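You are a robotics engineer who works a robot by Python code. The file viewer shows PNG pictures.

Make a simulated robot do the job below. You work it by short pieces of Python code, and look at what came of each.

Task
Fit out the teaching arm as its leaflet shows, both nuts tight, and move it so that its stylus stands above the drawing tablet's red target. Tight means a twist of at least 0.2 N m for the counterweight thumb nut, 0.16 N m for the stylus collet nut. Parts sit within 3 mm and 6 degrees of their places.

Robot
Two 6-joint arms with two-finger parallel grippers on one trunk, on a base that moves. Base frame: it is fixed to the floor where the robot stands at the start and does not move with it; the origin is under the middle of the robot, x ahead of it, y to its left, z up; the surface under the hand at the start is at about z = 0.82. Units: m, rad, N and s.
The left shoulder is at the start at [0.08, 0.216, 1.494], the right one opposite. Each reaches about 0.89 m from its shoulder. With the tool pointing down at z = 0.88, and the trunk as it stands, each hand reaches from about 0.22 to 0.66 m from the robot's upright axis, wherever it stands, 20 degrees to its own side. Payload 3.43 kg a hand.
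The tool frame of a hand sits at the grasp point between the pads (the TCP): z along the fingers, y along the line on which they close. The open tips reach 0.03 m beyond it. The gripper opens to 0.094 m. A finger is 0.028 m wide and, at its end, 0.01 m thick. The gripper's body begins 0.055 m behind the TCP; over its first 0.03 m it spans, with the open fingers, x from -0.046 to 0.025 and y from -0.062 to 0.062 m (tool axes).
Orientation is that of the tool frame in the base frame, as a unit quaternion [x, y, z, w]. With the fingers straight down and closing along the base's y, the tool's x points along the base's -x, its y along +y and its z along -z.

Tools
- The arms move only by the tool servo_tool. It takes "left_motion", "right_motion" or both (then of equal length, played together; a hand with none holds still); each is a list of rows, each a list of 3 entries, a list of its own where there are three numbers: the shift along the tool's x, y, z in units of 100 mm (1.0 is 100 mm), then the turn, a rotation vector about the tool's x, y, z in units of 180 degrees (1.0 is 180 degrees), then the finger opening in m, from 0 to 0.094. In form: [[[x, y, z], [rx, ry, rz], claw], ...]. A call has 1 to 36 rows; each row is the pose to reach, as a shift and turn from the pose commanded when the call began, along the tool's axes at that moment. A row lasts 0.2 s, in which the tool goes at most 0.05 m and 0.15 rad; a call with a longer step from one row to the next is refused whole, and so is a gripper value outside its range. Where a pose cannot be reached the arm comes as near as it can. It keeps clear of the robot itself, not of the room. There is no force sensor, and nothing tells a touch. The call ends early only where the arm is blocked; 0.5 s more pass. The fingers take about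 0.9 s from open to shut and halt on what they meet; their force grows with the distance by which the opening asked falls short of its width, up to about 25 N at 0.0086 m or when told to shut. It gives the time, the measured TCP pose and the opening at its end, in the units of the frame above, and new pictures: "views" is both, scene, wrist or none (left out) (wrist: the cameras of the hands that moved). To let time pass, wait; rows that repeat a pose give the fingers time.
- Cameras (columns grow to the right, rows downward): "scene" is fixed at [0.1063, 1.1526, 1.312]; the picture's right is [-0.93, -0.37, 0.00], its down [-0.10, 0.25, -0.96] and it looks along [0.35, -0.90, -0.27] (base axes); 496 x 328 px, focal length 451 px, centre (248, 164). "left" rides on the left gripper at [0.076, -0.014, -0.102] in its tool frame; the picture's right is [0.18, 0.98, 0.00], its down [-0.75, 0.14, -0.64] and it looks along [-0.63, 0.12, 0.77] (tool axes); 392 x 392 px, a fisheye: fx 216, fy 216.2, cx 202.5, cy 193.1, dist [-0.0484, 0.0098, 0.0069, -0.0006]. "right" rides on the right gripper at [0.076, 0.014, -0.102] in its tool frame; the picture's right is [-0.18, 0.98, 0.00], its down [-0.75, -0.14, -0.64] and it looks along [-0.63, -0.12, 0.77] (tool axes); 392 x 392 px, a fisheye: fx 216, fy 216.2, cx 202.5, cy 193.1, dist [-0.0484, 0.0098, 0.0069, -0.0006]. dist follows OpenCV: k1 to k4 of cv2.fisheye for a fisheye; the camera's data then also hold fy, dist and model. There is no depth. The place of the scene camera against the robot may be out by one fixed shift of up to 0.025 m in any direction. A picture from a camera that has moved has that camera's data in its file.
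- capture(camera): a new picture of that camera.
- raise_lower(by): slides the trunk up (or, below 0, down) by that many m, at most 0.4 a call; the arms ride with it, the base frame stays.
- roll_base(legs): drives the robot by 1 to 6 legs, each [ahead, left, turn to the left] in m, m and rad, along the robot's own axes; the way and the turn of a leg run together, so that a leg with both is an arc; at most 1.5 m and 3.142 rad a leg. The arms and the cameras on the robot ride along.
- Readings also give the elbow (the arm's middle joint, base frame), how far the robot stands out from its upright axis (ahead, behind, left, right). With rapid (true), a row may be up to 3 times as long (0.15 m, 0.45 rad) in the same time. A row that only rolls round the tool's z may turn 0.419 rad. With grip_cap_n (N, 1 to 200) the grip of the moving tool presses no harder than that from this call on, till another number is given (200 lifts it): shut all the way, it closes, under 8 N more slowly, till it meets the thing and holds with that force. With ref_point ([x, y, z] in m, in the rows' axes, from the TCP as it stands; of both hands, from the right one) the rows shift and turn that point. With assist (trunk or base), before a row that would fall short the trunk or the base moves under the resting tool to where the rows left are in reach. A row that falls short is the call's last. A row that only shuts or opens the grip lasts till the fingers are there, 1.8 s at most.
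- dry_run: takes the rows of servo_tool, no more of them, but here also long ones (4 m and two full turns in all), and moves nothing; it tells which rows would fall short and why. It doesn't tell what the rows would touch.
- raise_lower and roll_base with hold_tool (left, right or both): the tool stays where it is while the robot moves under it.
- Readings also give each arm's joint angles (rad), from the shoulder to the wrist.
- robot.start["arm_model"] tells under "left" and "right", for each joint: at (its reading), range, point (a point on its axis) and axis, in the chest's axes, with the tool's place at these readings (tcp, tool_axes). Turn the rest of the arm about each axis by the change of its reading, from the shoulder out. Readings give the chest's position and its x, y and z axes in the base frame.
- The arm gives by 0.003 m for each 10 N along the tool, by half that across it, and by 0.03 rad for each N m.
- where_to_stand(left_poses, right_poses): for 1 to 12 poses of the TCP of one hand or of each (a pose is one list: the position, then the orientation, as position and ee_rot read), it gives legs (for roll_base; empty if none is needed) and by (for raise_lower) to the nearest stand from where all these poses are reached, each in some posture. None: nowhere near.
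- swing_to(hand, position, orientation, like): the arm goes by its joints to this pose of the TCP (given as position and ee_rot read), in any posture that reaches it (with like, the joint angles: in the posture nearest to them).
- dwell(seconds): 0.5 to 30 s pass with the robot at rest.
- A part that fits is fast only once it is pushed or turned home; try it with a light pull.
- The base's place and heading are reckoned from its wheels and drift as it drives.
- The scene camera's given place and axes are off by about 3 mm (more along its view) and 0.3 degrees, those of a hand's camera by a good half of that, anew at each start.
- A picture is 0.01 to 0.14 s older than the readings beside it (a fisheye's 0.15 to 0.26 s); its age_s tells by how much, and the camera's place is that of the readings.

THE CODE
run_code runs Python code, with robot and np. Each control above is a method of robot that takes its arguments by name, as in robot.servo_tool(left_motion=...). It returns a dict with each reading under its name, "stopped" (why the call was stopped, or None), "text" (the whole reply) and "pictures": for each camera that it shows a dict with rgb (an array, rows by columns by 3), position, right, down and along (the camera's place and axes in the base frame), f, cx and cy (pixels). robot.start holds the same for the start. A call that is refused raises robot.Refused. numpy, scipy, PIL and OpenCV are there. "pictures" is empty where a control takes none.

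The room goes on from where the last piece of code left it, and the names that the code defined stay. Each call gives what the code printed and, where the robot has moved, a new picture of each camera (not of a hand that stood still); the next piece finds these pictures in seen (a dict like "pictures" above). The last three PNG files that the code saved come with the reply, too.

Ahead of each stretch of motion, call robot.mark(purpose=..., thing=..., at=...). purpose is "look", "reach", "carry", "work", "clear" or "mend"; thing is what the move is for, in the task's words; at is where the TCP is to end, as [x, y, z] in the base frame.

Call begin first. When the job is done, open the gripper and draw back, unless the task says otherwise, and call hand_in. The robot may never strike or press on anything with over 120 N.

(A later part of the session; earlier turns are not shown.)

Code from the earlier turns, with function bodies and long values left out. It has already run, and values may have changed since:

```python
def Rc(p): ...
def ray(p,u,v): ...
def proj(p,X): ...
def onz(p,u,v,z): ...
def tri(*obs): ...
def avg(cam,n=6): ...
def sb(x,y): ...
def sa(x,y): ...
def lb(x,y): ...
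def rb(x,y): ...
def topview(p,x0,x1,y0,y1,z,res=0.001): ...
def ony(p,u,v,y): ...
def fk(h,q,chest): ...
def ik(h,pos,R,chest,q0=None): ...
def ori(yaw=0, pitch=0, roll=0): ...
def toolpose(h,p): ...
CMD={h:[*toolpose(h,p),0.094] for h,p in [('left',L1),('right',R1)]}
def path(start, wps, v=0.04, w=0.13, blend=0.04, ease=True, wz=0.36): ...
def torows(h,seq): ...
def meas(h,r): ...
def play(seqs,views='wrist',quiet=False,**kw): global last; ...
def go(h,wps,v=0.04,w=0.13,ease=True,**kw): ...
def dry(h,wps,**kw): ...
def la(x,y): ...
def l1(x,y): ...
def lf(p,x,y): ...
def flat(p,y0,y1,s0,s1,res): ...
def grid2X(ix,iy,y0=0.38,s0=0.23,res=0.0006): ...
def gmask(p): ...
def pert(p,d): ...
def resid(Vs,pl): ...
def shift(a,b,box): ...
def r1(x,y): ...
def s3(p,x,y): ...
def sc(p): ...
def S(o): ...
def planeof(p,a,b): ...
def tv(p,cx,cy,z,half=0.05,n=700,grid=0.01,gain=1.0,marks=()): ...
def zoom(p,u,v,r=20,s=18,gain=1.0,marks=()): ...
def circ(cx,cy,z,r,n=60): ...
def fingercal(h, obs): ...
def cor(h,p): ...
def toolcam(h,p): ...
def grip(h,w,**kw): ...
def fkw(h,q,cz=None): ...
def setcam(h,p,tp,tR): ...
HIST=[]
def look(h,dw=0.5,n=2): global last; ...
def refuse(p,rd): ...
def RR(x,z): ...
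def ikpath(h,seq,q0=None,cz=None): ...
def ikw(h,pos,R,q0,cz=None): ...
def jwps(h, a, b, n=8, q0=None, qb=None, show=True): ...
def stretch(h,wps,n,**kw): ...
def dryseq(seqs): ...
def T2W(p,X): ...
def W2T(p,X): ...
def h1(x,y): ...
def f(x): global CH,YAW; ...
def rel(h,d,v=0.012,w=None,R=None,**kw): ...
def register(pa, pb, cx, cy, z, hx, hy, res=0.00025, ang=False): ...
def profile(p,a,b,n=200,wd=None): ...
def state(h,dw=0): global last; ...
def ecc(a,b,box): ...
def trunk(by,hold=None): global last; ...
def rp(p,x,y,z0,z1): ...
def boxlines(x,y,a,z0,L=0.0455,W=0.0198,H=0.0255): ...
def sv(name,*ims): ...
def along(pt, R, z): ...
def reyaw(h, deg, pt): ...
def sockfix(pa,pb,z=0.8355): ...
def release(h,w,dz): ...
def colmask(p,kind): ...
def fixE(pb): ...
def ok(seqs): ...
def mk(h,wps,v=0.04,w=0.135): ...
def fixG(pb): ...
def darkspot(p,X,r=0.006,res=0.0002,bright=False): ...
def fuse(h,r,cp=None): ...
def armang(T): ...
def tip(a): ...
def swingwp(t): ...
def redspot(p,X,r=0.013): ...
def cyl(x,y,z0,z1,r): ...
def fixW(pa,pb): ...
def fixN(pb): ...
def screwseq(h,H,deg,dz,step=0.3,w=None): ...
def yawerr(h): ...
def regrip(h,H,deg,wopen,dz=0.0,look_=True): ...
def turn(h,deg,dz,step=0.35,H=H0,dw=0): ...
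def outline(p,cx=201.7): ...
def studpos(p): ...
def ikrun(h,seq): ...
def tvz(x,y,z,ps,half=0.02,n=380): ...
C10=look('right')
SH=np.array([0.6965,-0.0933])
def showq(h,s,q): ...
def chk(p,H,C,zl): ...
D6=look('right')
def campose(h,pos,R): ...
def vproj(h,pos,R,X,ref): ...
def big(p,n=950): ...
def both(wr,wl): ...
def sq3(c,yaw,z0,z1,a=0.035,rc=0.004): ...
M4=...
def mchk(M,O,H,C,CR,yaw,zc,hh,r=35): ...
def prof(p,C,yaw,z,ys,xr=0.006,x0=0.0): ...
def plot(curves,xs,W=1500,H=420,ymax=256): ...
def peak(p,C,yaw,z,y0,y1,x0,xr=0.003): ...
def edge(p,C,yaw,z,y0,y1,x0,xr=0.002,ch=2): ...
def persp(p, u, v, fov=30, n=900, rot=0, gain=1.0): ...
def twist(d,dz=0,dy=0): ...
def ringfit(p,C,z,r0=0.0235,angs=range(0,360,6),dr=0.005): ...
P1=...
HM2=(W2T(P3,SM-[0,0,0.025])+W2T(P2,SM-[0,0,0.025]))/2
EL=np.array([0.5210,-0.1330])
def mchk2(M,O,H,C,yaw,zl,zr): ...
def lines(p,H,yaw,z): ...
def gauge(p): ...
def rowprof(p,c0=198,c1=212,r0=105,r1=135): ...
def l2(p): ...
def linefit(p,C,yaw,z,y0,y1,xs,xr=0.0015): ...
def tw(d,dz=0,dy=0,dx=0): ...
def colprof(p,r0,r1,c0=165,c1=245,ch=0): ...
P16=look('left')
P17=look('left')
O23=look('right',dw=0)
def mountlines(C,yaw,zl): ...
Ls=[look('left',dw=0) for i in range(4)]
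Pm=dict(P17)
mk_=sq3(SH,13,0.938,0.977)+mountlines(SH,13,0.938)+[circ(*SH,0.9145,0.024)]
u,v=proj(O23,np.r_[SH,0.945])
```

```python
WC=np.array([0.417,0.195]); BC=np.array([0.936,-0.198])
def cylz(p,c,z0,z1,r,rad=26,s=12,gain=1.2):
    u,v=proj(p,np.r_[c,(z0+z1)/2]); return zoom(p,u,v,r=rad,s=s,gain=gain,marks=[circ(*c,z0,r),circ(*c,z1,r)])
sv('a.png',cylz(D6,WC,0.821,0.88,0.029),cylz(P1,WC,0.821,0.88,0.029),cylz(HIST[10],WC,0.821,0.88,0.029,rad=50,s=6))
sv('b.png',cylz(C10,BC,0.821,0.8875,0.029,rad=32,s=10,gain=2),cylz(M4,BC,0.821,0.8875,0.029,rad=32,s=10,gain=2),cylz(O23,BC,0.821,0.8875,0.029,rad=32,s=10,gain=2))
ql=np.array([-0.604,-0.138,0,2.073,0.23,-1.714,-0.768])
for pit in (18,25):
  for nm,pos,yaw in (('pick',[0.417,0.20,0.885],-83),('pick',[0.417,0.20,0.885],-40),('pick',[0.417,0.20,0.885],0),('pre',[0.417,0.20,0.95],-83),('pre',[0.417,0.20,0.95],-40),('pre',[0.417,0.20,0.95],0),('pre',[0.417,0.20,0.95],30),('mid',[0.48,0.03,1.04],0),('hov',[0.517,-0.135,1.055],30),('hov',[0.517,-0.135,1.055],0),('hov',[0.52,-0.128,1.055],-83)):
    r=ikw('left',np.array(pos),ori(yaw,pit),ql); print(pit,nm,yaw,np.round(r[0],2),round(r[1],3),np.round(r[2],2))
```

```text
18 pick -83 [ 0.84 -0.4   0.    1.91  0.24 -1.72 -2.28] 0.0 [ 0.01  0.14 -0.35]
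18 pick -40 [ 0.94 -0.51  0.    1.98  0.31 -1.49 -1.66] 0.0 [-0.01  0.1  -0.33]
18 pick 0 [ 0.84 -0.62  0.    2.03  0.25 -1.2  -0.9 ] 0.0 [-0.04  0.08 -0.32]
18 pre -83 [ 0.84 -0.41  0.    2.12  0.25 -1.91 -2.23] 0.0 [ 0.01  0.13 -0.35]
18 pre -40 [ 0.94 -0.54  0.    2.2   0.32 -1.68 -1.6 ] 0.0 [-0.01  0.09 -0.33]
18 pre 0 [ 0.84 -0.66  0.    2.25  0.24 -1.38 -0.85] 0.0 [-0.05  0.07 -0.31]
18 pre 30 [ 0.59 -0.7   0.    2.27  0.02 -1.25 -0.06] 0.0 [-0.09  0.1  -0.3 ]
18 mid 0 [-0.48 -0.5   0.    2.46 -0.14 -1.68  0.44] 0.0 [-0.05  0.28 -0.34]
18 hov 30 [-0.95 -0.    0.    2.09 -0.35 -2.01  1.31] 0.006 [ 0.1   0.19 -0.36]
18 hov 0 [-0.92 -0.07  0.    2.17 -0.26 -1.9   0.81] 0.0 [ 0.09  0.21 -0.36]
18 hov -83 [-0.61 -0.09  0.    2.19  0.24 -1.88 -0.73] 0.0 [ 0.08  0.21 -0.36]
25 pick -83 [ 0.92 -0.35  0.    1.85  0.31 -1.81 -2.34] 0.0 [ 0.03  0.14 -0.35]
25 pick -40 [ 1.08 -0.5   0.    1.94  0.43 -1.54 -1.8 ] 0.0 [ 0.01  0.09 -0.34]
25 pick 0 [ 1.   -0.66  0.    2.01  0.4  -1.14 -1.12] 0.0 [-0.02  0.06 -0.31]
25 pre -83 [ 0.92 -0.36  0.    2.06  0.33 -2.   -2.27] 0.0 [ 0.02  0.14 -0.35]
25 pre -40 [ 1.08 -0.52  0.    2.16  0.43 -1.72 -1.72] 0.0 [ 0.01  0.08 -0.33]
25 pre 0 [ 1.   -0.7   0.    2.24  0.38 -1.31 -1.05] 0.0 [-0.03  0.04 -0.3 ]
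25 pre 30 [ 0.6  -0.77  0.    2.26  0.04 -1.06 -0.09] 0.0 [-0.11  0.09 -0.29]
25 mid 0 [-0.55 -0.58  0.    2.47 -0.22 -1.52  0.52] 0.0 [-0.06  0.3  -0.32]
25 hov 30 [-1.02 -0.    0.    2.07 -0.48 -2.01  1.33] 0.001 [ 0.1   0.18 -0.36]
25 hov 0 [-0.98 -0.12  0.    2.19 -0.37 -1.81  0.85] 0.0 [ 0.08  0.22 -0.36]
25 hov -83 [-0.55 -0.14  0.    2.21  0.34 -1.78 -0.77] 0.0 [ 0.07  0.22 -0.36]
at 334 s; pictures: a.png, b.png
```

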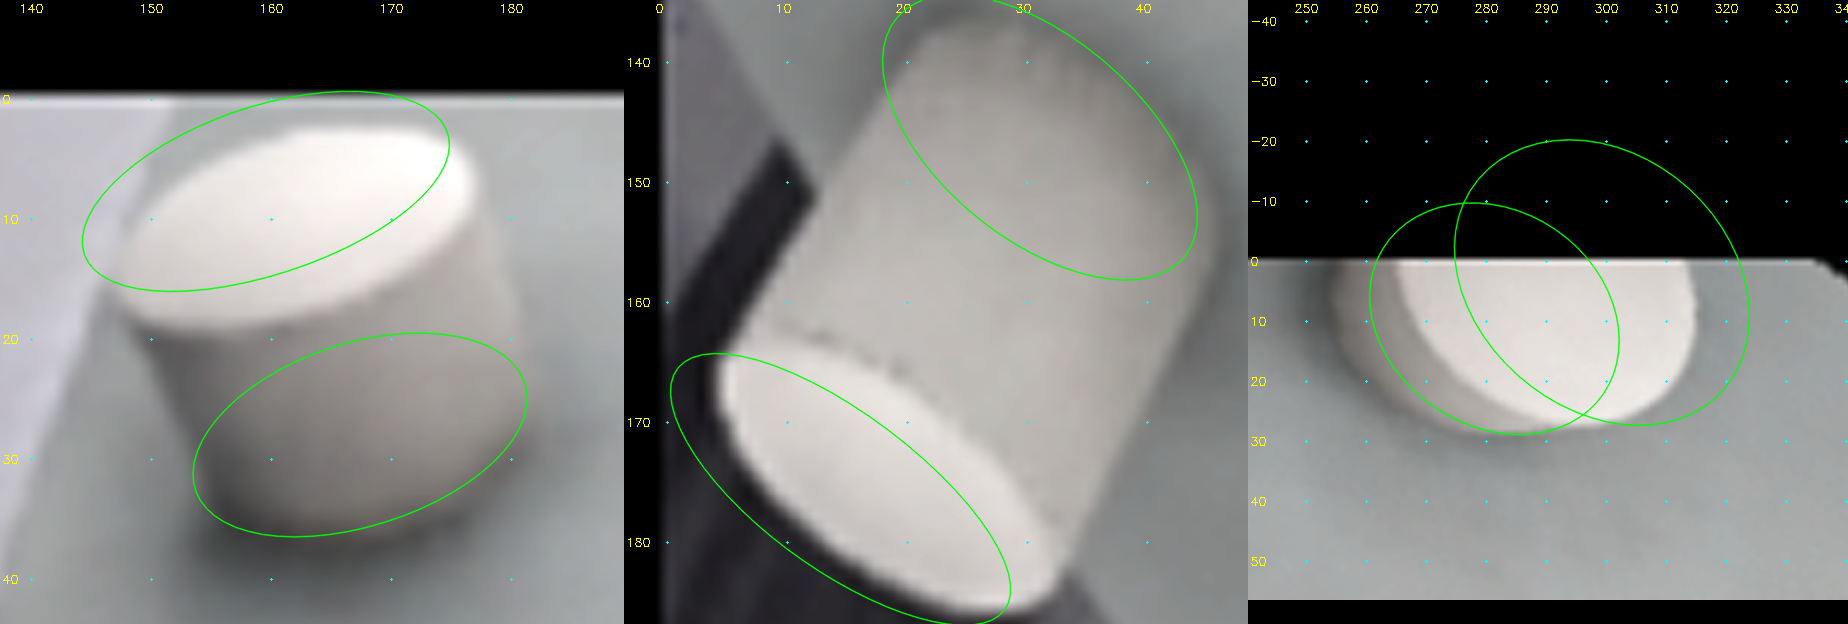

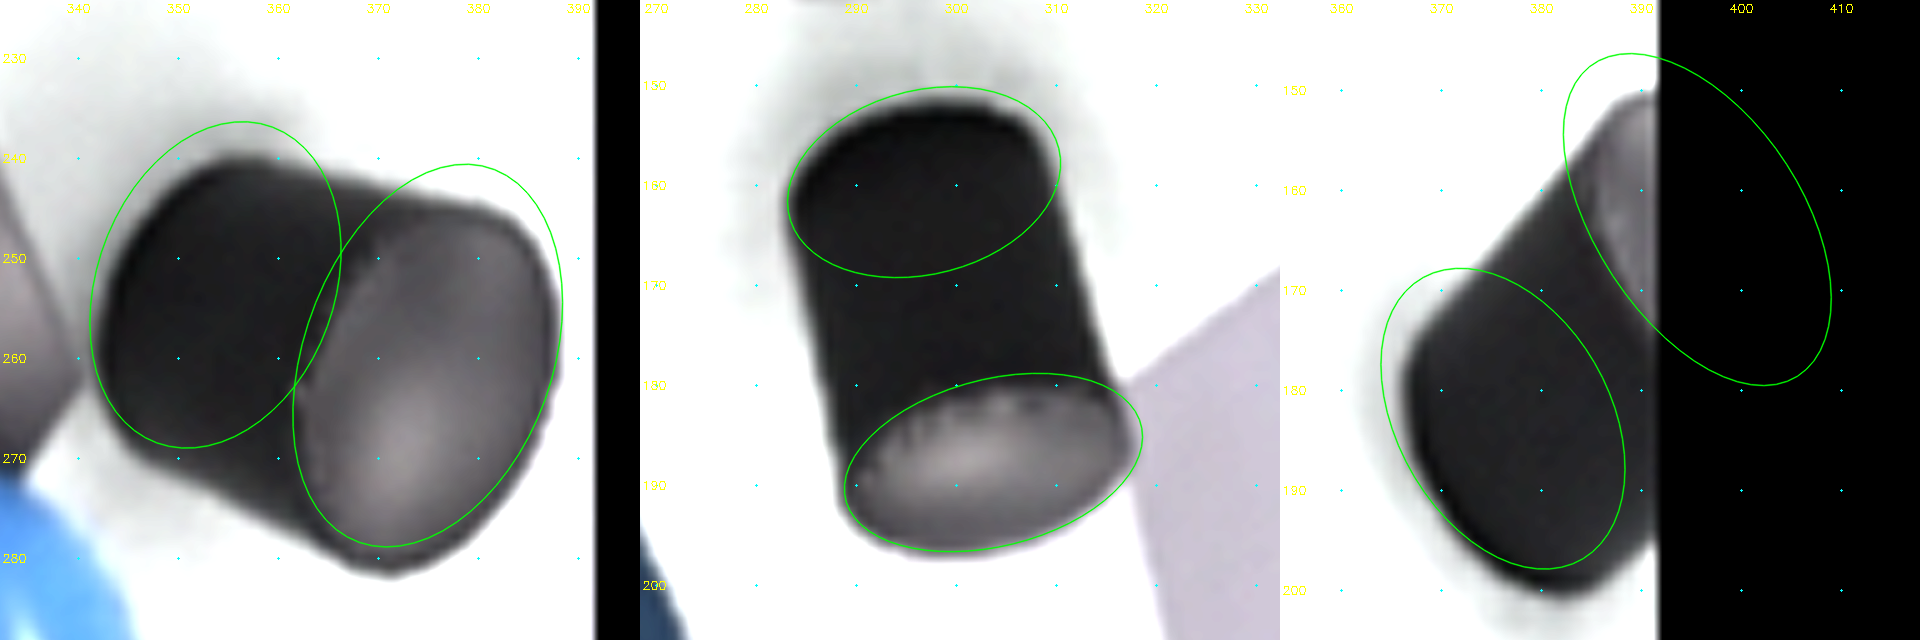

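```python
WC=np.array([0.420,0.190]); BC=np.array([0.9355,-0.2025])
for cz in (1.4836,1.54,1.58):
  for pit,yaw in ((18,-83),(18,-110),(18,-130),(25,-110),(25,-130),(10,-110)):
    o=[]
    for z in (0.88,0.93):
        r=ikw('left',np.array([0.42,0.195,z]),ori(yaw,pit),np.array([0.8,-0.3,0,1.9,0.2,-1.7,-2.3]),cz=cz); o.append((np.round(r[0],2),round(r[1],3),np.round(r[2],3)))
    print(cz,pit,yaw,*o[0],'|',*o[1])
```

```text
1.4836 18 -83 [ 0.82 -0.4   0.    1.89  0.24 -1.7  -2.26] 0.0 [ 0.007  0.138 -0.348] | [ 0.82 -0.41  0.    2.06  0.25 -1.84 -2.22] 0.0 [ 0.003  0.134 -0.347]
1.4836 18 -110 [ 0.71 -0.34  0.    1.86  0.16 -1.79 -2.62] 0.0 [ 0.013  0.158 -0.353] | [ 0.71 -0.36  0.    2.02  0.16 -1.94 -2.59] 0.0 [ 0.01   0.155 -0.352]
1.4836 18 -130 [ 0.62 -0.32  0.    1.84  0.08 -1.82 -2.88] 0.0 [ 0.015  0.169 -0.355] | [ 0.62 -0.34  0.    2.01  0.08 -1.98 -2.87] 0.0 [ 0.011  0.166 -0.354]
1.4836 25 -110 [ 0.76 -0.28  0.    1.78  0.2  -1.89 -2.65] 0.0 [ 0.031  0.17  -0.358] | [ 0.76 -0.32  0.    1.96  0.21 -2.01 -2.62] 0.006 [ 0.024  0.163 -0.356]
1.4836 25 -130 [ 0.65 -0.26  0.    1.76  0.1  -1.93 -2.9 ] 0.0 [ 0.035  0.182 -0.36 ] | [ 0.64 -0.31  0.    1.95  0.11 -2.01 -2.88] 0.014 [ 0.021  0.171 -0.357]
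1.4836 10 -110 [ 0.65 -0.41  0.    1.93  0.1  -1.66 -2.56] 0.0 [-0.009  0.148 -0.347] | [ 0.65 -0.43  0.    2.09  0.1  -1.81 -2.54] 0.0 [-0.013  0.146 -0.345]
1.54 18 -83 [ 0.82 -0.36  0.    1.68  0.24 -1.53 -2.3 ] 0.0 [ 0.017  0.149 -0.352] | [ 0.82 -0.39  0.    1.87  0.24 -1.68 -2.26] 0.0 [ 0.008  0.139 -0.349]
1.54 18 -110 [ 0.71 -0.31  0.    1.65  0.15 -1.62 -2.64] 0.0 [ 0.024  0.167 -0.357] | [ 0.71 -0.34  0.    1.84  0.16 -1.77 -2.62] 0.0 [ 0.014  0.159 -0.354]
1.54 18 -130 [ 0.62 -0.28  0.    1.63  0.08 -1.65 -2.9 ] 0.0 [ 0.026  0.177 -0.358] | [ 0.62 -0.32  0.    1.82  0.08 -1.8  -2.88] 0.0 [ 0.016  0.17  -0.355]
1.54 25 -110 [ 0.76 -0.24  0.    1.57  0.19 -1.72 -2.68] 0.0 [ 0.043  0.18  -0.36 ] | [ 0.76 -0.28  0.    1.76  0.2  -1.87 -2.65] 0.0 [ 0.032  0.171 -0.358]
1.54 25 -130 [ 0.65 -0.22  0.    1.54  0.1  -1.75 -2.92] 0.0 [ 0.047  0.191 -0.362] | [ 0.65 -0.25  0.    1.74  0.1  -1.91 -2.9 ] 0.0 [ 0.036  0.182 -0.36 ]
1.54 10 -110 [ 0.65 -0.37  0.    1.72  0.1  -1.49 -2.58] 0.0 [ 0.002  0.157 -0.351] | [ 0.65 -0.41  0.    1.9   0.1  -1.64 -2.56] 0.0 [-0.009  0.149 -0.347]
1.58 18 -83 [ 0.82 -0.31  0.    1.51  0.24 -1.41 -2.33] 0.0 [ 0.028  0.161 -0.356] | [ 0.82 -0.36  0.    1.72  0.24 -1.56 -2.29] 0.0 [ 0.015  0.147 -0.352]
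1.58 18 -110 [ 0.71 -0.26  0.    1.48  0.15 -1.49 -2.66] 0.0 [ 0.036  0.178 -0.36 ] | [ 0.71 -0.32  0.    1.69  0.15 -1.65 -2.64] 0.0 [ 0.022  0.165 -0.356]
1.58 18 -130 [ 0.62 -0.24  0.    1.46  0.08 -1.52 -2.9 ] 0.0 [ 0.039  0.186 -0.361] | [ 0.62 -0.29  0.    1.67  0.08 -1.68 -2.89] 0.0 [ 0.024  0.175 -0.357]
1.58 25 -110 [ 0.76 -0.2   0.    1.39  0.19 -1.59 -2.71] 0.0 [ 0.055  0.192 -0.363] | [ 0.76 -0.25  0.    1.61  0.19 -1.75 -2.68] 0.0 [ 0.04   0.178 -0.36 ]
1.58 25 -130 [ 0.65 -0.17  0.    1.36  0.1  -1.62 -2.93] 0.0 [ 0.061  0.201 -0.363] | [ 0.65 -0.22  0.    1.58  0.1  -1.78 -2.91] 0.0 [ 0.044  0.189 -0.361]
1.58 10 -110 [ 0.65 -0.33  0.    1.55  0.1  -1.37 -2.59] 0.0 [ 0.014  0.166 -0.355] | [ 0.65 -0.38  0.    1.76  0.1  -1.52 -2.57] 0.0 [-0.001  0.155 -0.35 ]
at 334 s; pictures: none, as the robot has not moved
```

```python
robot.mark(purpose='clear',thing='silver motor',at=[0.53,-0.10,1.04])
rel('left',[0,0,0.0065],v=0.007)
grip('left',0.052)
RW=ori(25,-38)
p0=CMD['left'][0].copy()
wl=[(p0+[0,0.002,0.03],CMD['left'][1],0.056,0.02),(np.array([0.53,0.02,1.02]),ori(-45,-5),0.08),(np.array([0.47,0.14,0.97]),ori(5,-32),0.09),(np.r_[WC,0.928],RW,0.09,0.03)]
s=mk('left',wl+[(np.r_[WC,0.869],RW,0.09)])
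showq('left',s,ql); print(ok({'left':s}))
```

```text
left width 0.0515 t 335.3
1 [ 0.52  -0.125  1.006] [-0.6  -0.14  0.    2.08  0.23 -1.72 -0.77] 0.0 [ 0.068  0.224 -0.364]
2 [ 0.52  -0.121  1.022] [-0.6  -0.13  0.    2.13  0.23 -1.78 -0.75] 0.0 [ 0.071  0.221 -0.364]
3 [ 0.521 -0.104  1.028] [-0.57 -0.13  0.    2.16  0.2  -1.84 -0.7 ] 0.0 [ 0.07   0.222 -0.364]
4 [ 0.523 -0.078  1.026] [-0.53 -0.14  0.    2.17  0.15 -1.9  -0.63] 0.0 [ 0.068  0.223 -0.364]
5 [ 0.525 -0.053  1.025] [-0.49 -0.14  0.    2.18  0.1  -1.96 -0.58] 0.0 [ 0.066  0.223 -0.364]
6 [ 0.527 -0.027  1.023] [-0.44 -0.14  0.    2.17  0.05 -2.01 -0.53] 0.0 [ 0.065  0.222 -0.364]
7 [ 5.290e-01 -1.000e-03  1.021e+00] [-0.39 -0.17  0.    2.17  0.   -2.01 -0.49] 0.009 [ 0.058  0.224 -0.363]
8 [0.527 0.022 1.018] [-0.34 -0.18  0.    2.17 -0.03 -2.01 -0.44] 0.016 [ 0.051  0.226 -0.363]
9 [0.52  0.039 1.012] [-0.28 -0.21  0.    2.15 -0.04 -2.01 -0.38] 0.024 [ 0.043  0.226 -0.362]
10 [0.512 0.056 1.005] [-0.22 -0.23  0.    2.13 -0.03 -2.01 -0.32] 0.031 [ 0.035  0.226 -0.361]
11 [0.504 0.073 0.998] [-0.16 -0.24  0.    2.11 -0.02 -2.01 -0.26] 0.037 [ 0.028  0.224 -0.36 ]
12 [0.495 0.089 0.991] [-0.09 -0.26  0.    2.09 -0.02 -2.01 -0.21] 0.044 [ 0.023  0.221 -0.36 ]
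13 [0.487 0.106 0.984] [-0.02 -0.27  0.    2.06 -0.02 -2.01 -0.16] 0.05 [ 0.019  0.217 -0.359]
14 [0.479 0.122 0.977] [ 0.06 -0.27  0.    2.02 -0.03 -2.01 -0.11] 0.056 [ 0.018  0.212 -0.359]
15 [0.469 0.139 0.969] [ 0.14 -0.27  0.    1.98 -0.03 -2.01 -0.07] 0.06 [ 0.018  0.207 -0.359]
16 [0.453 0.157 0.956] [ 0.25 -0.28  0.    1.93 -0.02 -2.01 -0.05] 0.059 [ 0.018  0.2   -0.358]
17 [0.435 0.175 0.94 ] [ 0.38 -0.28  0.    1.87 -0.02 -2.01 -0.05] 0.055 [ 0.021  0.192 -0.359]
18 [0.422 0.188 0.917] [ 0.47 -0.24  0.    1.76 -0.03 -2.01 -0.05] 0.044 [ 0.034  0.193 -0.361]
19 [0.42  0.19  0.883] [ 0.48 -0.18  0.    1.6  -0.03 -2.01 -0.05] 0.023 [ 0.056  0.203 -0.363]
20 [0.42  0.19  0.869] [ 0.48 -0.15  0.    1.54 -0.03 -2.01 -0.04] 0.013 [ 0.066  0.208 -0.364]
20 left hand would fall short: row 7, 8, 9, 10, 11, 12, 13, 14, 15, 16, 17, 18, 19, 20 (row 7: joint 5 at its end (1 is at the shoulder); short by 0.021 m and 0.122 rad; no clear posture reaches the last pose from here; it does with the base 0.071 m ahead and -0.071 to the left; it does with the tool turned by [0.209, -0.105, -0.105] rad about the base axes; with assist the robot looks for a place from which the rows are in reach)
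False
at 335 s; pictures: scene, left
```

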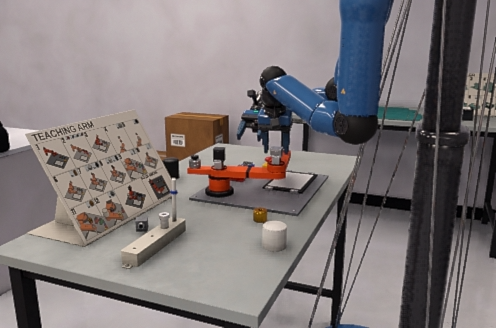

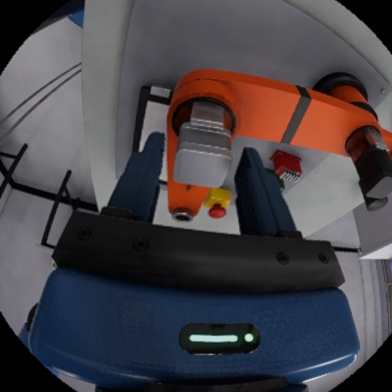

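```python
for pit,yaw in ((25,90),(30,90),(30,75),(35,90),(35,75),(30,105),(40,90)):
    o=[]
    for z in (0.875,0.93):
        r=ikw('left',np.array([0.42,0.19,z]),ori(yaw,pit),np.array([0,-0.5,0,2.1,-0.4,-1.4,1.5])); o.append((np.round(r[0],2),round(r[1],3),np.round(r[2],3)))
    print(pit,yaw,*o[0],'|',*o[1])
for pit in (25,30,35):
  for yaw in (10,25,40):
    r=ikw('left',np.array([0.517,-0.135,1.05]),ori(yaw,pit),np.array([-1,-0.1,0,2.1,-0.4,-1.8,1.0])); print(pit,yaw,np.round(r[0],2),round(r[1],3),np.round(r[2],3))
```

```text
25 90 [-0.02 -0.54  0.    1.93 -0.44 -1.42  1.67] 0.0 [-0.075  0.219 -0.33 ] | [-0.02 -0.57  0.    2.12 -0.44 -1.56  1.6 ] 0.0 [-0.086  0.219 -0.324]
30 90 [-0.12 -0.53  0.    1.9  -0.52 -1.46  1.78] 0.0 [-0.071  0.234 -0.331] | [-0.12 -0.57  0.    2.1  -0.52 -1.6   1.7 ] 0.0 [-0.083  0.236 -0.325]
30 75 [-0.12 -0.6   0.    1.93 -0.54 -1.3   1.58] 0.0 [-0.093  0.237 -0.32 ] | [-0.12 -0.64  0.    2.13 -0.52 -1.43  1.5 ] 0.0 [-0.107  0.239 -0.312]
35 90 [-0.22 -0.52  0.    1.86 -0.6  -1.51  1.88] 0.0 [-0.063  0.248 -0.333] | [-0.22 -0.56  0.    2.06 -0.6  -1.64  1.79] 0.0 [-0.076  0.25  -0.327]
35 75 [-0.24 -0.59  0.    1.9  -0.63 -1.34  1.72] 0.0 [-0.087  0.257 -0.321] | [-0.24 -0.64  0.    2.1  -0.61 -1.47  1.62] 0.0 [-0.102  0.261 -0.312]
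30 105 [-0.08 -0.46  0.    1.86 -0.49 -1.59  1.96] 0.0 [-0.048  0.227 -0.341] | [-0.08 -0.49  0.    2.06 -0.5  -1.74  1.88] 0.0 [-0.059  0.227 -0.337]
40 90 [-0.31 -0.5   0.    1.81 -0.66 -1.57  1.97] 0.0 [-0.053  0.258 -0.336] | [-0.31 -0.54  0.    2.02 -0.66 -1.7   1.87] 0.0 [-0.067  0.262 -0.33 ]
25 10 [-1.   -0.08  0.    2.14 -0.42 -1.86  1.02] 0.0 [ 0.083  0.21  -0.364]
25 25 [-1.02 -0.03  0.    2.08 -0.47 -1.96  1.26] 0.0 [ 0.094  0.192 -0.363]
25 40 [-1.02  0.01  0.    2.02 -0.49 -2.01  1.49] 0.01 [ 0.101  0.182 -0.362]
30 10 [-1.05 -0.11  0.    2.14 -0.51 -1.81  1.05] 0.0 [ 0.078  0.218 -0.364]
30 25 [-1.07 -0.04  0.    2.07 -0.56 -1.93  1.28] 0.0 [ 0.091  0.195 -0.363]
30 40 [-1.06  0.01  0.    2.   -0.58 -2.01  1.5 ] 0.009 [ 0.1    0.179 -0.362]
35 10 [-1.1  -0.13  0.    2.13 -0.59 -1.76  1.09] 0.0 [ 0.075  0.225 -0.364]
35 25 [-1.12 -0.05  0.    2.05 -0.65 -1.91  1.3 ] 0.0 [ 0.088  0.198 -0.364]
35 40 [-1.1   0.02  0.    1.96 -0.68 -2.01  1.51] 0.007 [ 0.099  0.177 -0.361]
at 335 s; pictures: none, as the robot has not moved
```

```python
RW=ori(90,28)
p0=CMD['left'][0].copy()
wl=[(p0+[0,0.002,0.028],CMD['left'][1],0.056,0.02),(np.array([0.535,-0.06,1.025]),ori(-30,22),0.07),(np.array([0.52,0.04,0.99]),ori(25,26),0.085),(np.array([0.465,0.13,0.95]),ori(70,28),0.09),(np.r_[WC+[0,-0.006],0.925],RW,0.09,0.03)]
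s=mk('left',wl+[(np.r_[WC,0.869],RW,0.09)],w=0.145)
showq('left',s,ql); print(ok({'left':s}))
```

```text
1 [ 0.52  -0.125  1.006] [-0.6  -0.14  0.    2.08  0.23 -1.72 -0.77] 0.0 [ 0.068  0.224 -0.364]
2 [ 0.52  -0.122  1.021] [-0.6  -0.14  0.    2.13  0.23 -1.77 -0.74] 0.0 [ 0.07   0.222 -0.364]
3 [ 0.522 -0.115  1.027] [-0.59 -0.16  0.    2.16  0.21 -1.76 -0.65] 0.0 [ 0.064  0.226 -0.364]
4 [ 0.524 -0.105  1.026] [-0.58 -0.19  0.    2.19  0.18 -1.71 -0.53] 0.0 [ 0.053  0.233 -0.363]
5 [ 0.527 -0.094  1.026] [-0.57 -0.22  0.    2.21  0.14 -1.68 -0.41] 0.0 [ 0.044  0.239 -0.362]
6 [ 0.529 -0.084  1.026] [-0.57 -0.25  0.    2.23  0.1  -1.64 -0.28] 0.0 [ 0.036  0.244 -0.36 ]
7 [ 0.532 -0.074  1.025] [-0.57 -0.27  0.    2.25  0.05 -1.61 -0.15] 0.0 [ 0.028  0.248 -0.359]
8 [ 0.534 -0.064  1.025] [-0.57 -0.29  0.    2.26  0.   -1.59 -0.01] 0.0 [ 0.022  0.252 -0.358]
9 [ 0.534 -0.051  1.022] [-0.57 -0.32  0.    2.27 -0.05 -1.56  0.13] 0.0 [ 0.014  0.258 -0.356]
10 [ 0.531 -0.036  1.017] [-0.57 -0.35  0.    2.27 -0.12 -1.54  0.27] 0.0 [ 0.004  0.264 -0.353]
11 [ 0.529 -0.021  1.011] [-0.58 -0.38  0.    2.27 -0.18 -1.52  0.41] 0.0 [-0.004  0.27  -0.35 ]
12 [ 0.527 -0.006  1.006] [-0.58 -0.4   0.    2.27 -0.23 -1.51  0.55] 0.0 [-0.01   0.274 -0.348]
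13 [0.525 0.01  1.001] [-0.57 -0.42  0.    2.26 -0.29 -1.52  0.69] 0.0 [-0.015  0.277 -0.346]
14 [0.522 0.025 0.995] [-0.56 -0.43  0.    2.24 -0.33 -1.52  0.82] 0.0 [-0.019  0.278 -0.345]
15 [0.518 0.04  0.99 ] [-0.55 -0.44  0.    2.23 -0.38 -1.54  0.96] 0.0 [-0.022  0.279 -0.344]
16 [0.51  0.057 0.983] [-0.54 -0.45  0.    2.22 -0.41 -1.56  1.09] 0.0 [-0.028  0.281 -0.342]
17 [0.5   0.073 0.975] [-0.53 -0.47  0.    2.2  -0.44 -1.58  1.22] 0.0 [-0.034  0.282 -0.34 ]
18 [0.489 0.09  0.968] [-0.5  -0.48  0.    2.18 -0.46 -1.6   1.34] 0.0 [-0.04   0.281 -0.338]
19 [0.479 0.107 0.96 ] [-0.46 -0.5   0.    2.17 -0.48 -1.62  1.45] 0.0 [-0.045  0.278 -0.336]
20 [0.468 0.124 0.953] [-0.41 -0.5   0.    2.14 -0.49 -1.64  1.54] 0.0 [-0.051  0.272 -0.335]
21 [0.454 0.143 0.944] [-0.34 -0.52  0.    2.13 -0.49 -1.64  1.62] 0.0 [-0.061  0.265 -0.332]
22 [0.436 0.165 0.934] [-0.23 -0.55  0.    2.11 -0.49 -1.61  1.68] 0.0 [-0.074  0.252 -0.328]
23 [0.423 0.182 0.915] [-0.13 -0.56  0.    2.05 -0.48 -1.56  1.71] 0.0 [-0.08   0.237 -0.327]
24 [0.42  0.188 0.883] [-0.09 -0.54  0.    1.94 -0.49 -1.47  1.74] 0.0 [-0.075  0.23  -0.329]
25 [0.42  0.19  0.869] [-0.08 -0.53  0.    1.89 -0.49 -1.43  1.75] 0.0 [-0.071  0.228 -0.331]
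True
at 335 s; pictures: scene
```

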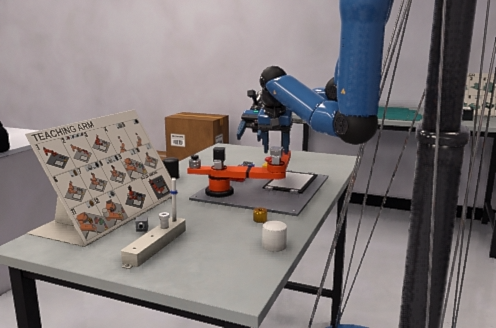

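```python
wl[0]=(p0+[0,0.002,0.033],CMD['left'][1],0.056,0.02); wl[1]=(np.array([0.535,-0.06,1.03]),ori(-30,22),0.07)
robot.mark(purpose='reach',thing='white cap',at=[0.42,0.19,0.869])
go('left',wl,w=0.145,views=None)
Q1=look('left'); O24=look('right',dw=0)
sv('a.png',cylz(Q1,WC,0.821,0.874,0.029,rad=70,s=6),tv(Q1,WC[0],WC[1],0.874,half=0.05,n=840,marks=[(*WC,0.029)]))
u,v=proj(O24,np.r_[EL,0.965]); sv('b.png',zoom(O24,u,v,r=32,s=14,gain=1.3,marks=sq3(EL,7.8,0.96,0.985)))
```

```text
left t 340.8 cmd [0.42  0.184 0.925] err cam mm [1.  1.7 0.5] err read [1.  1.7 0.5] rot deg [-0.18 -0.18  0.04] w 0.0894 q [-0.11, -0.562, 0.0, 2.089, -0.482, -1.583, 1.691] chest z 1.4839
left look tcp [0.4214 0.1852 0.925 ] err [ 1.4  1.2 -0. ] spread [[-0.2, 0.4, 0.5], [-0.2, -0.3, -0.5], [0.4, -0.0, 0.0]] rot [-0.23 -0.1  -0.12] w 0.0894 t 341.3
right look tcp [ 0.6613 -0.2753  0.9941] err [ 1.3 -0.3 -0.9] spread [[-0.1, 0.6, 0.4], [-0.3, -0.9, 0.0], [0.4, 0.2, -0.5]] rot [ 0.16 -0.23  0.23] w 0.06 t 341.3
at 341 s; pictures: scene, left, a.png, b.png
```

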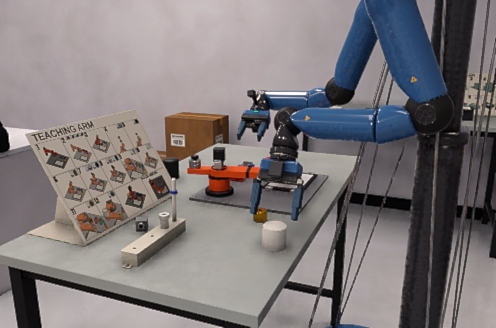

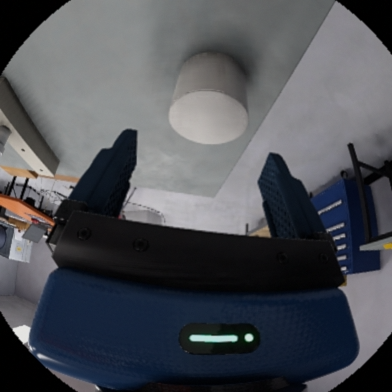

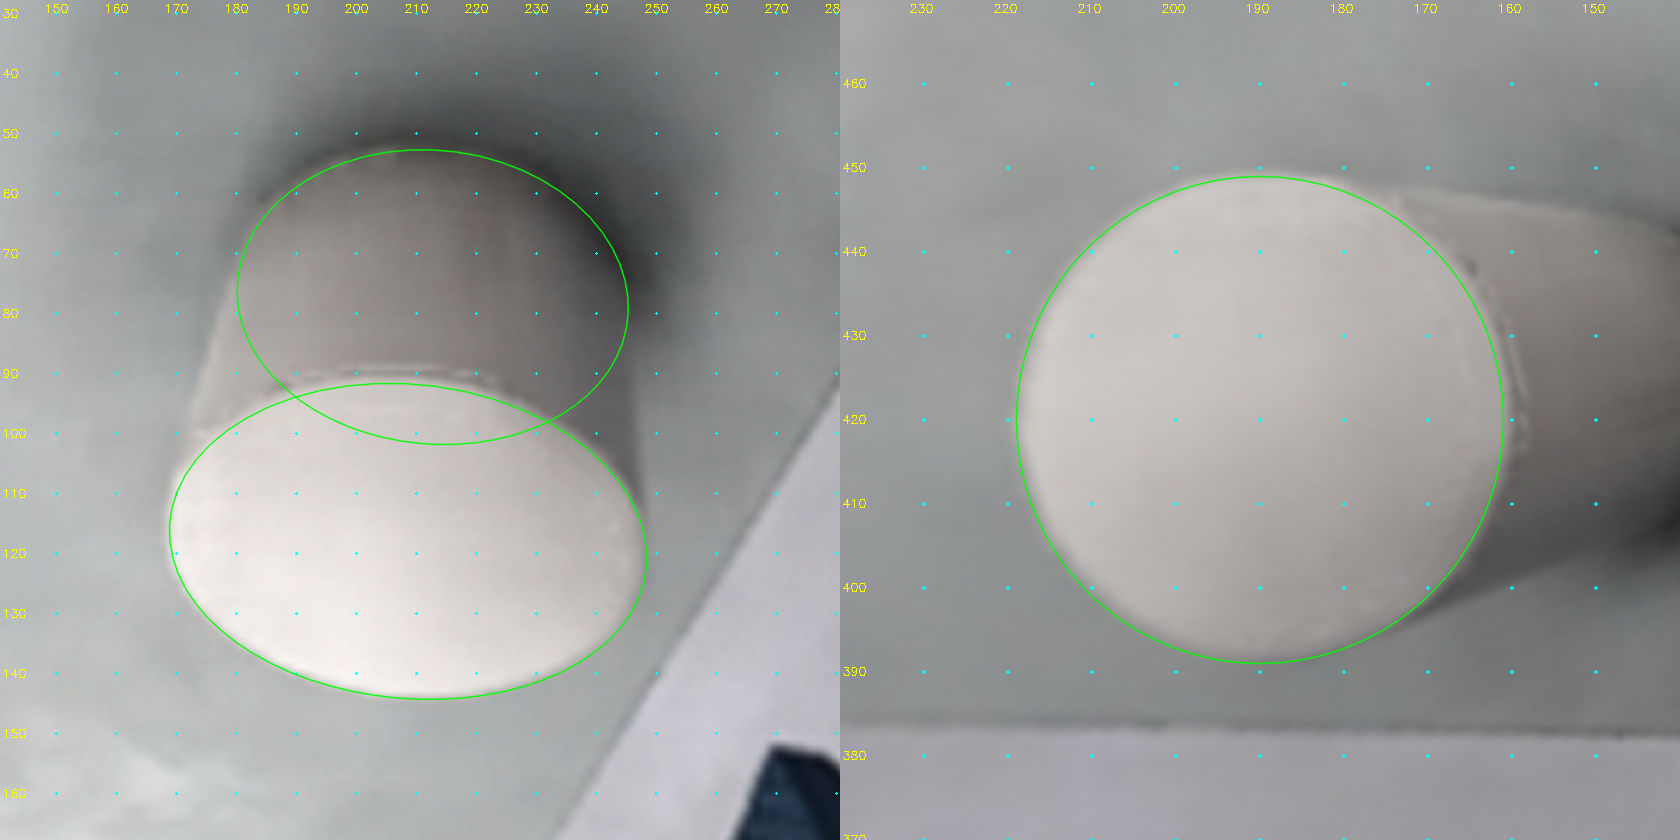

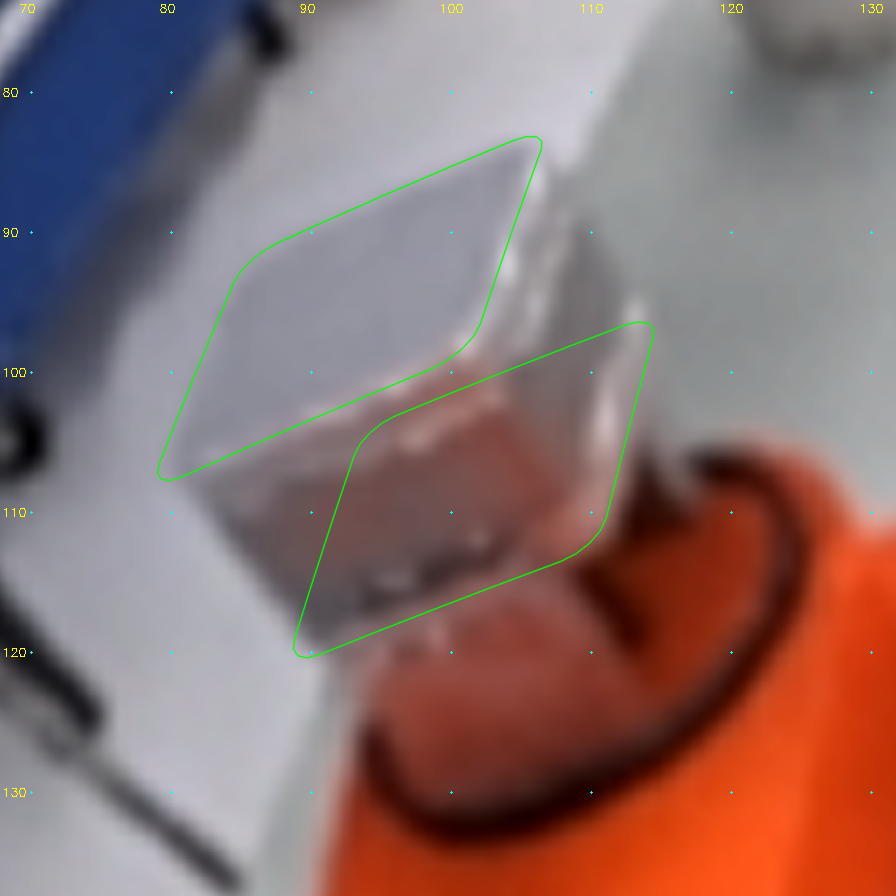

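```python
WC=np.array([0.4203,0.1897])
pg=np.r_[WC+[0,-0.006],0.873]
go('left',[(pg-[0.0013,0.001,0],RW,0.082,0.018)],views=None)
Q2=look('left')
print(W2T(Q2,np.r_[WC,0.874]))
sv('a.png',cylz(Q2,WC,0.821,0.874,0.029,rad=75,s=6),tv(Q2,WC[0],WC[1],0.874,half=0.05,n=900,marks=[(*WC,0.029)]))
```

```text
left t 342.5 cmd [0.419  0.1827 0.873 ] err cam mm [ 0.9  1.5 -0.6] err read [ 0.9  1.5 -0.6] rot deg [-0.1  -0.1   0.06] w 0.0825 q [-0.124, -0.531, 0.0, 1.904, -0.487, -1.456, 1.775] chest z 1.4839
left look tcp [0.4191 0.1834 0.8726] err [ 0.1  0.7 -0.4] spread [[0.4, 0.6, -0.1], [-0.2, -0.3, -0.3], [-0.2, -0.3, 0.5]] rot [-0.16 -0.01 -0.02] w 0.0825 t 343.0
[-0.00622274 -0.00115203  0.0017518 ]
at 343 s; pictures: scene, left, a.png
```

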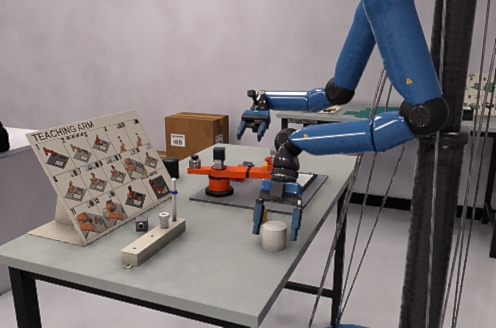

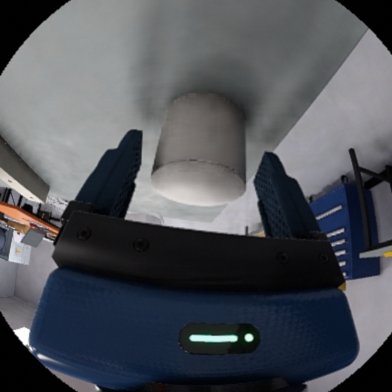

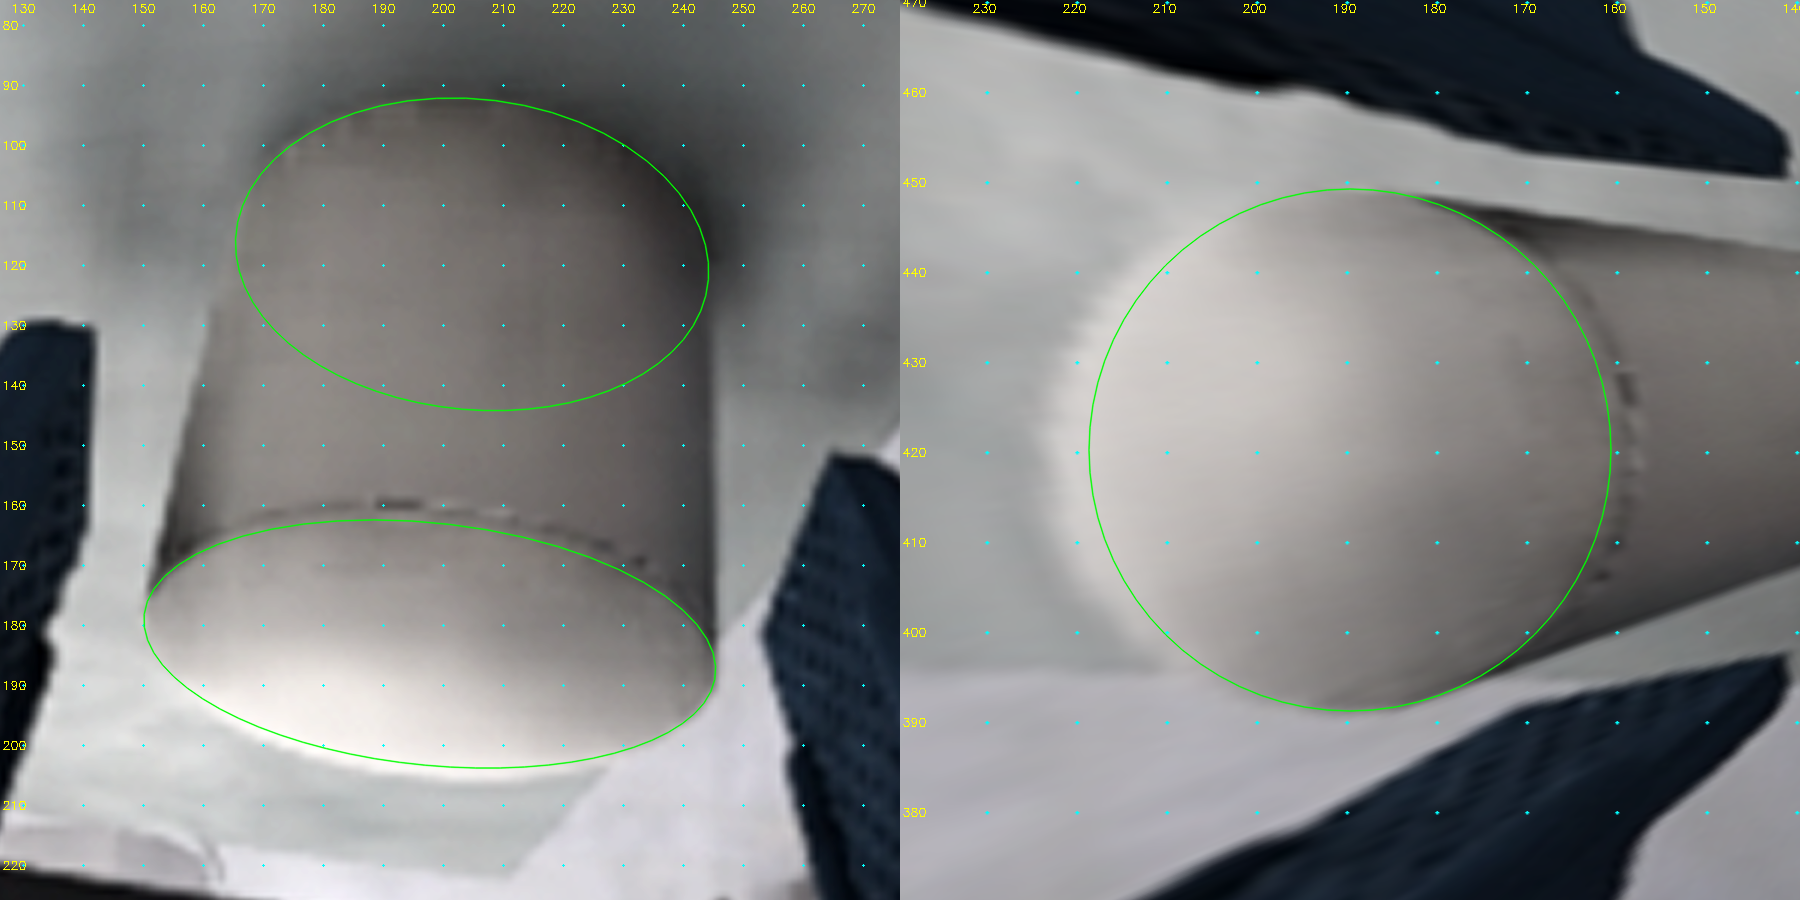

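```python
grip('left',0.0)
Q3=look('left',dw=0)
HW=W2T(Q2,np.r_[WC,0.821]); HW[1]=-0.0005; print(HW)
RW2=ori(15,28)
tgt=np.r_[EL,0.935]-RW2@HW; print(tgt)
p0=CMD['left'][0].copy()
hov=tgt+[0,0,0.059]
wl=[(p0+[0.003,-0.003,0.03],RW,0.0,0.02),(np.array([0.475,0.11,0.965]),ori(68,28),0.0),(np.array([0.515,-0.03,1.045]),ori(35,28),0.0),(hov,RW2,0.0,0.025)]
s=mk('left',wl+[(tgt,RW2,0.0)])
print(ok({'left':s}))
for a in s: print(np.round(a[0]+a[1]@HW,3))
```

```text
left width 0.0573 t 344.3
left look tcp [0.4192 0.1834 0.8723] err [ 0.2  0.7 -0.7] spread [[0.4, 0.6, -0.1], [-0.3, -0.3, -0.4], [-0.1, -0.3, 0.5]] rot [-0.14  0.03 -0.02] w 0.0573 t 344.3
[ 0.01852977 -0.0005      0.04861664]
[ 0.51462751 -0.13418987  0.98662514]
True
[0.42  0.188 0.828]
[0.423 0.185 0.846]
[0.436 0.169 0.866]
[0.455 0.145 0.888]
[0.473 0.119 0.909]
[0.486 0.089 0.928]
[0.496 0.056 0.947]
[0.506 0.023 0.965]
[ 0.515 -0.009  0.983]
[ 0.52  -0.039  0.993]
[ 0.521 -0.064  0.994]
[ 0.521 -0.089  0.994]
[ 0.521 -0.114  0.994]
[ 0.521 -0.13   0.98 ]
[ 0.521 -0.133  0.949]
[ 0.521 -0.133  0.935]
at 344 s; pictures: scene, left
```

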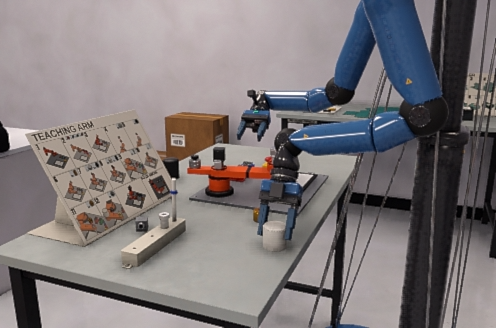

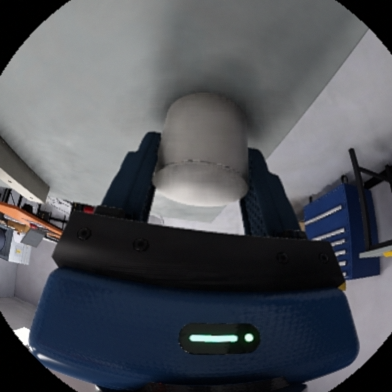

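```python
robot.mark(purpose='carry',thing='white cap',at=list(map(float,tgt)))
go('left',wl,views=None)
Q4=look('left'); O25=look('right',dw=0)
def cchk(M,O,H,C,zr,hh,r=0.029,rad=60,orad=34):
    Xm=T2W(M,H); 
    try: rf=ringfit(M,C,zr)
    except Exception: rf=(C,0,0)
    print('held',np.round(Xm,4),'ring',rf,'ring-held',np.round((rf[0]-Xm[:2])*1e3,1))
    mm=[circ(*Xm,r),circ(Xm[0],Xm[1],Xm[2]+hh,r)]
    u,v=proj(O,np.r_[C,(zr+Xm[2])/2+0.012]); u2,v2=proj(M,np.r_[C,(zr+Xm[2])/2])
    return zoom(M,u2,v2,r=rad,s=int(450/rad),gain=1.2,marks=mm+[circ(*rf[0],zr,0.024)]),zoom(O,u,v,r=orad,s=int(450/orad),gain=1.1,marks=mm+[circ(*C,zr,0.024)])
sv('a.png',*cchk(Q4,O25,HW,EL,0.936,0.053,orad=45))
```

```text
left t 347.8 cmd [ 0.5146 -0.1342  1.0456] err cam mm [-1.5  1.1 -0.5] err read [-1.5  1.1 -0.5] rot deg [ 0.1  -0.26  0.42] w 0.0573 q [-1.049, -0.086, 0.0, 2.115, -0.499, -1.861, 1.134] chest z 1.4839
left look tcp [ 0.5132 -0.1327  1.0461] err [-1.4  1.5  0.5] spread [[1.0, 0.2, 0.1], [0.1, -0.5, -0.2], [-1.1, 0.3, 0.1]] rot [-0.13 -0.34  0.28] w 0.0573 t 348.3
right look tcp [ 0.6613 -0.2755  0.994 ] err [ 1.3 -0.5 -1. ] spread [[-0.0, 0.6, 0.4], [-0.4, -0.7, 0.1], [0.4, 0.2, -0.5]] rot [ 0.17 -0.22  0.23] w 0.06 t 348.3
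held [ 0.5199 -0.1316  0.9945] ring (array([ 0.5188, -0.1116]), np.float64(0.0441), 6) ring-held [-1.1 20. ]
at 348 s; pictures: scene, left, a.png
```

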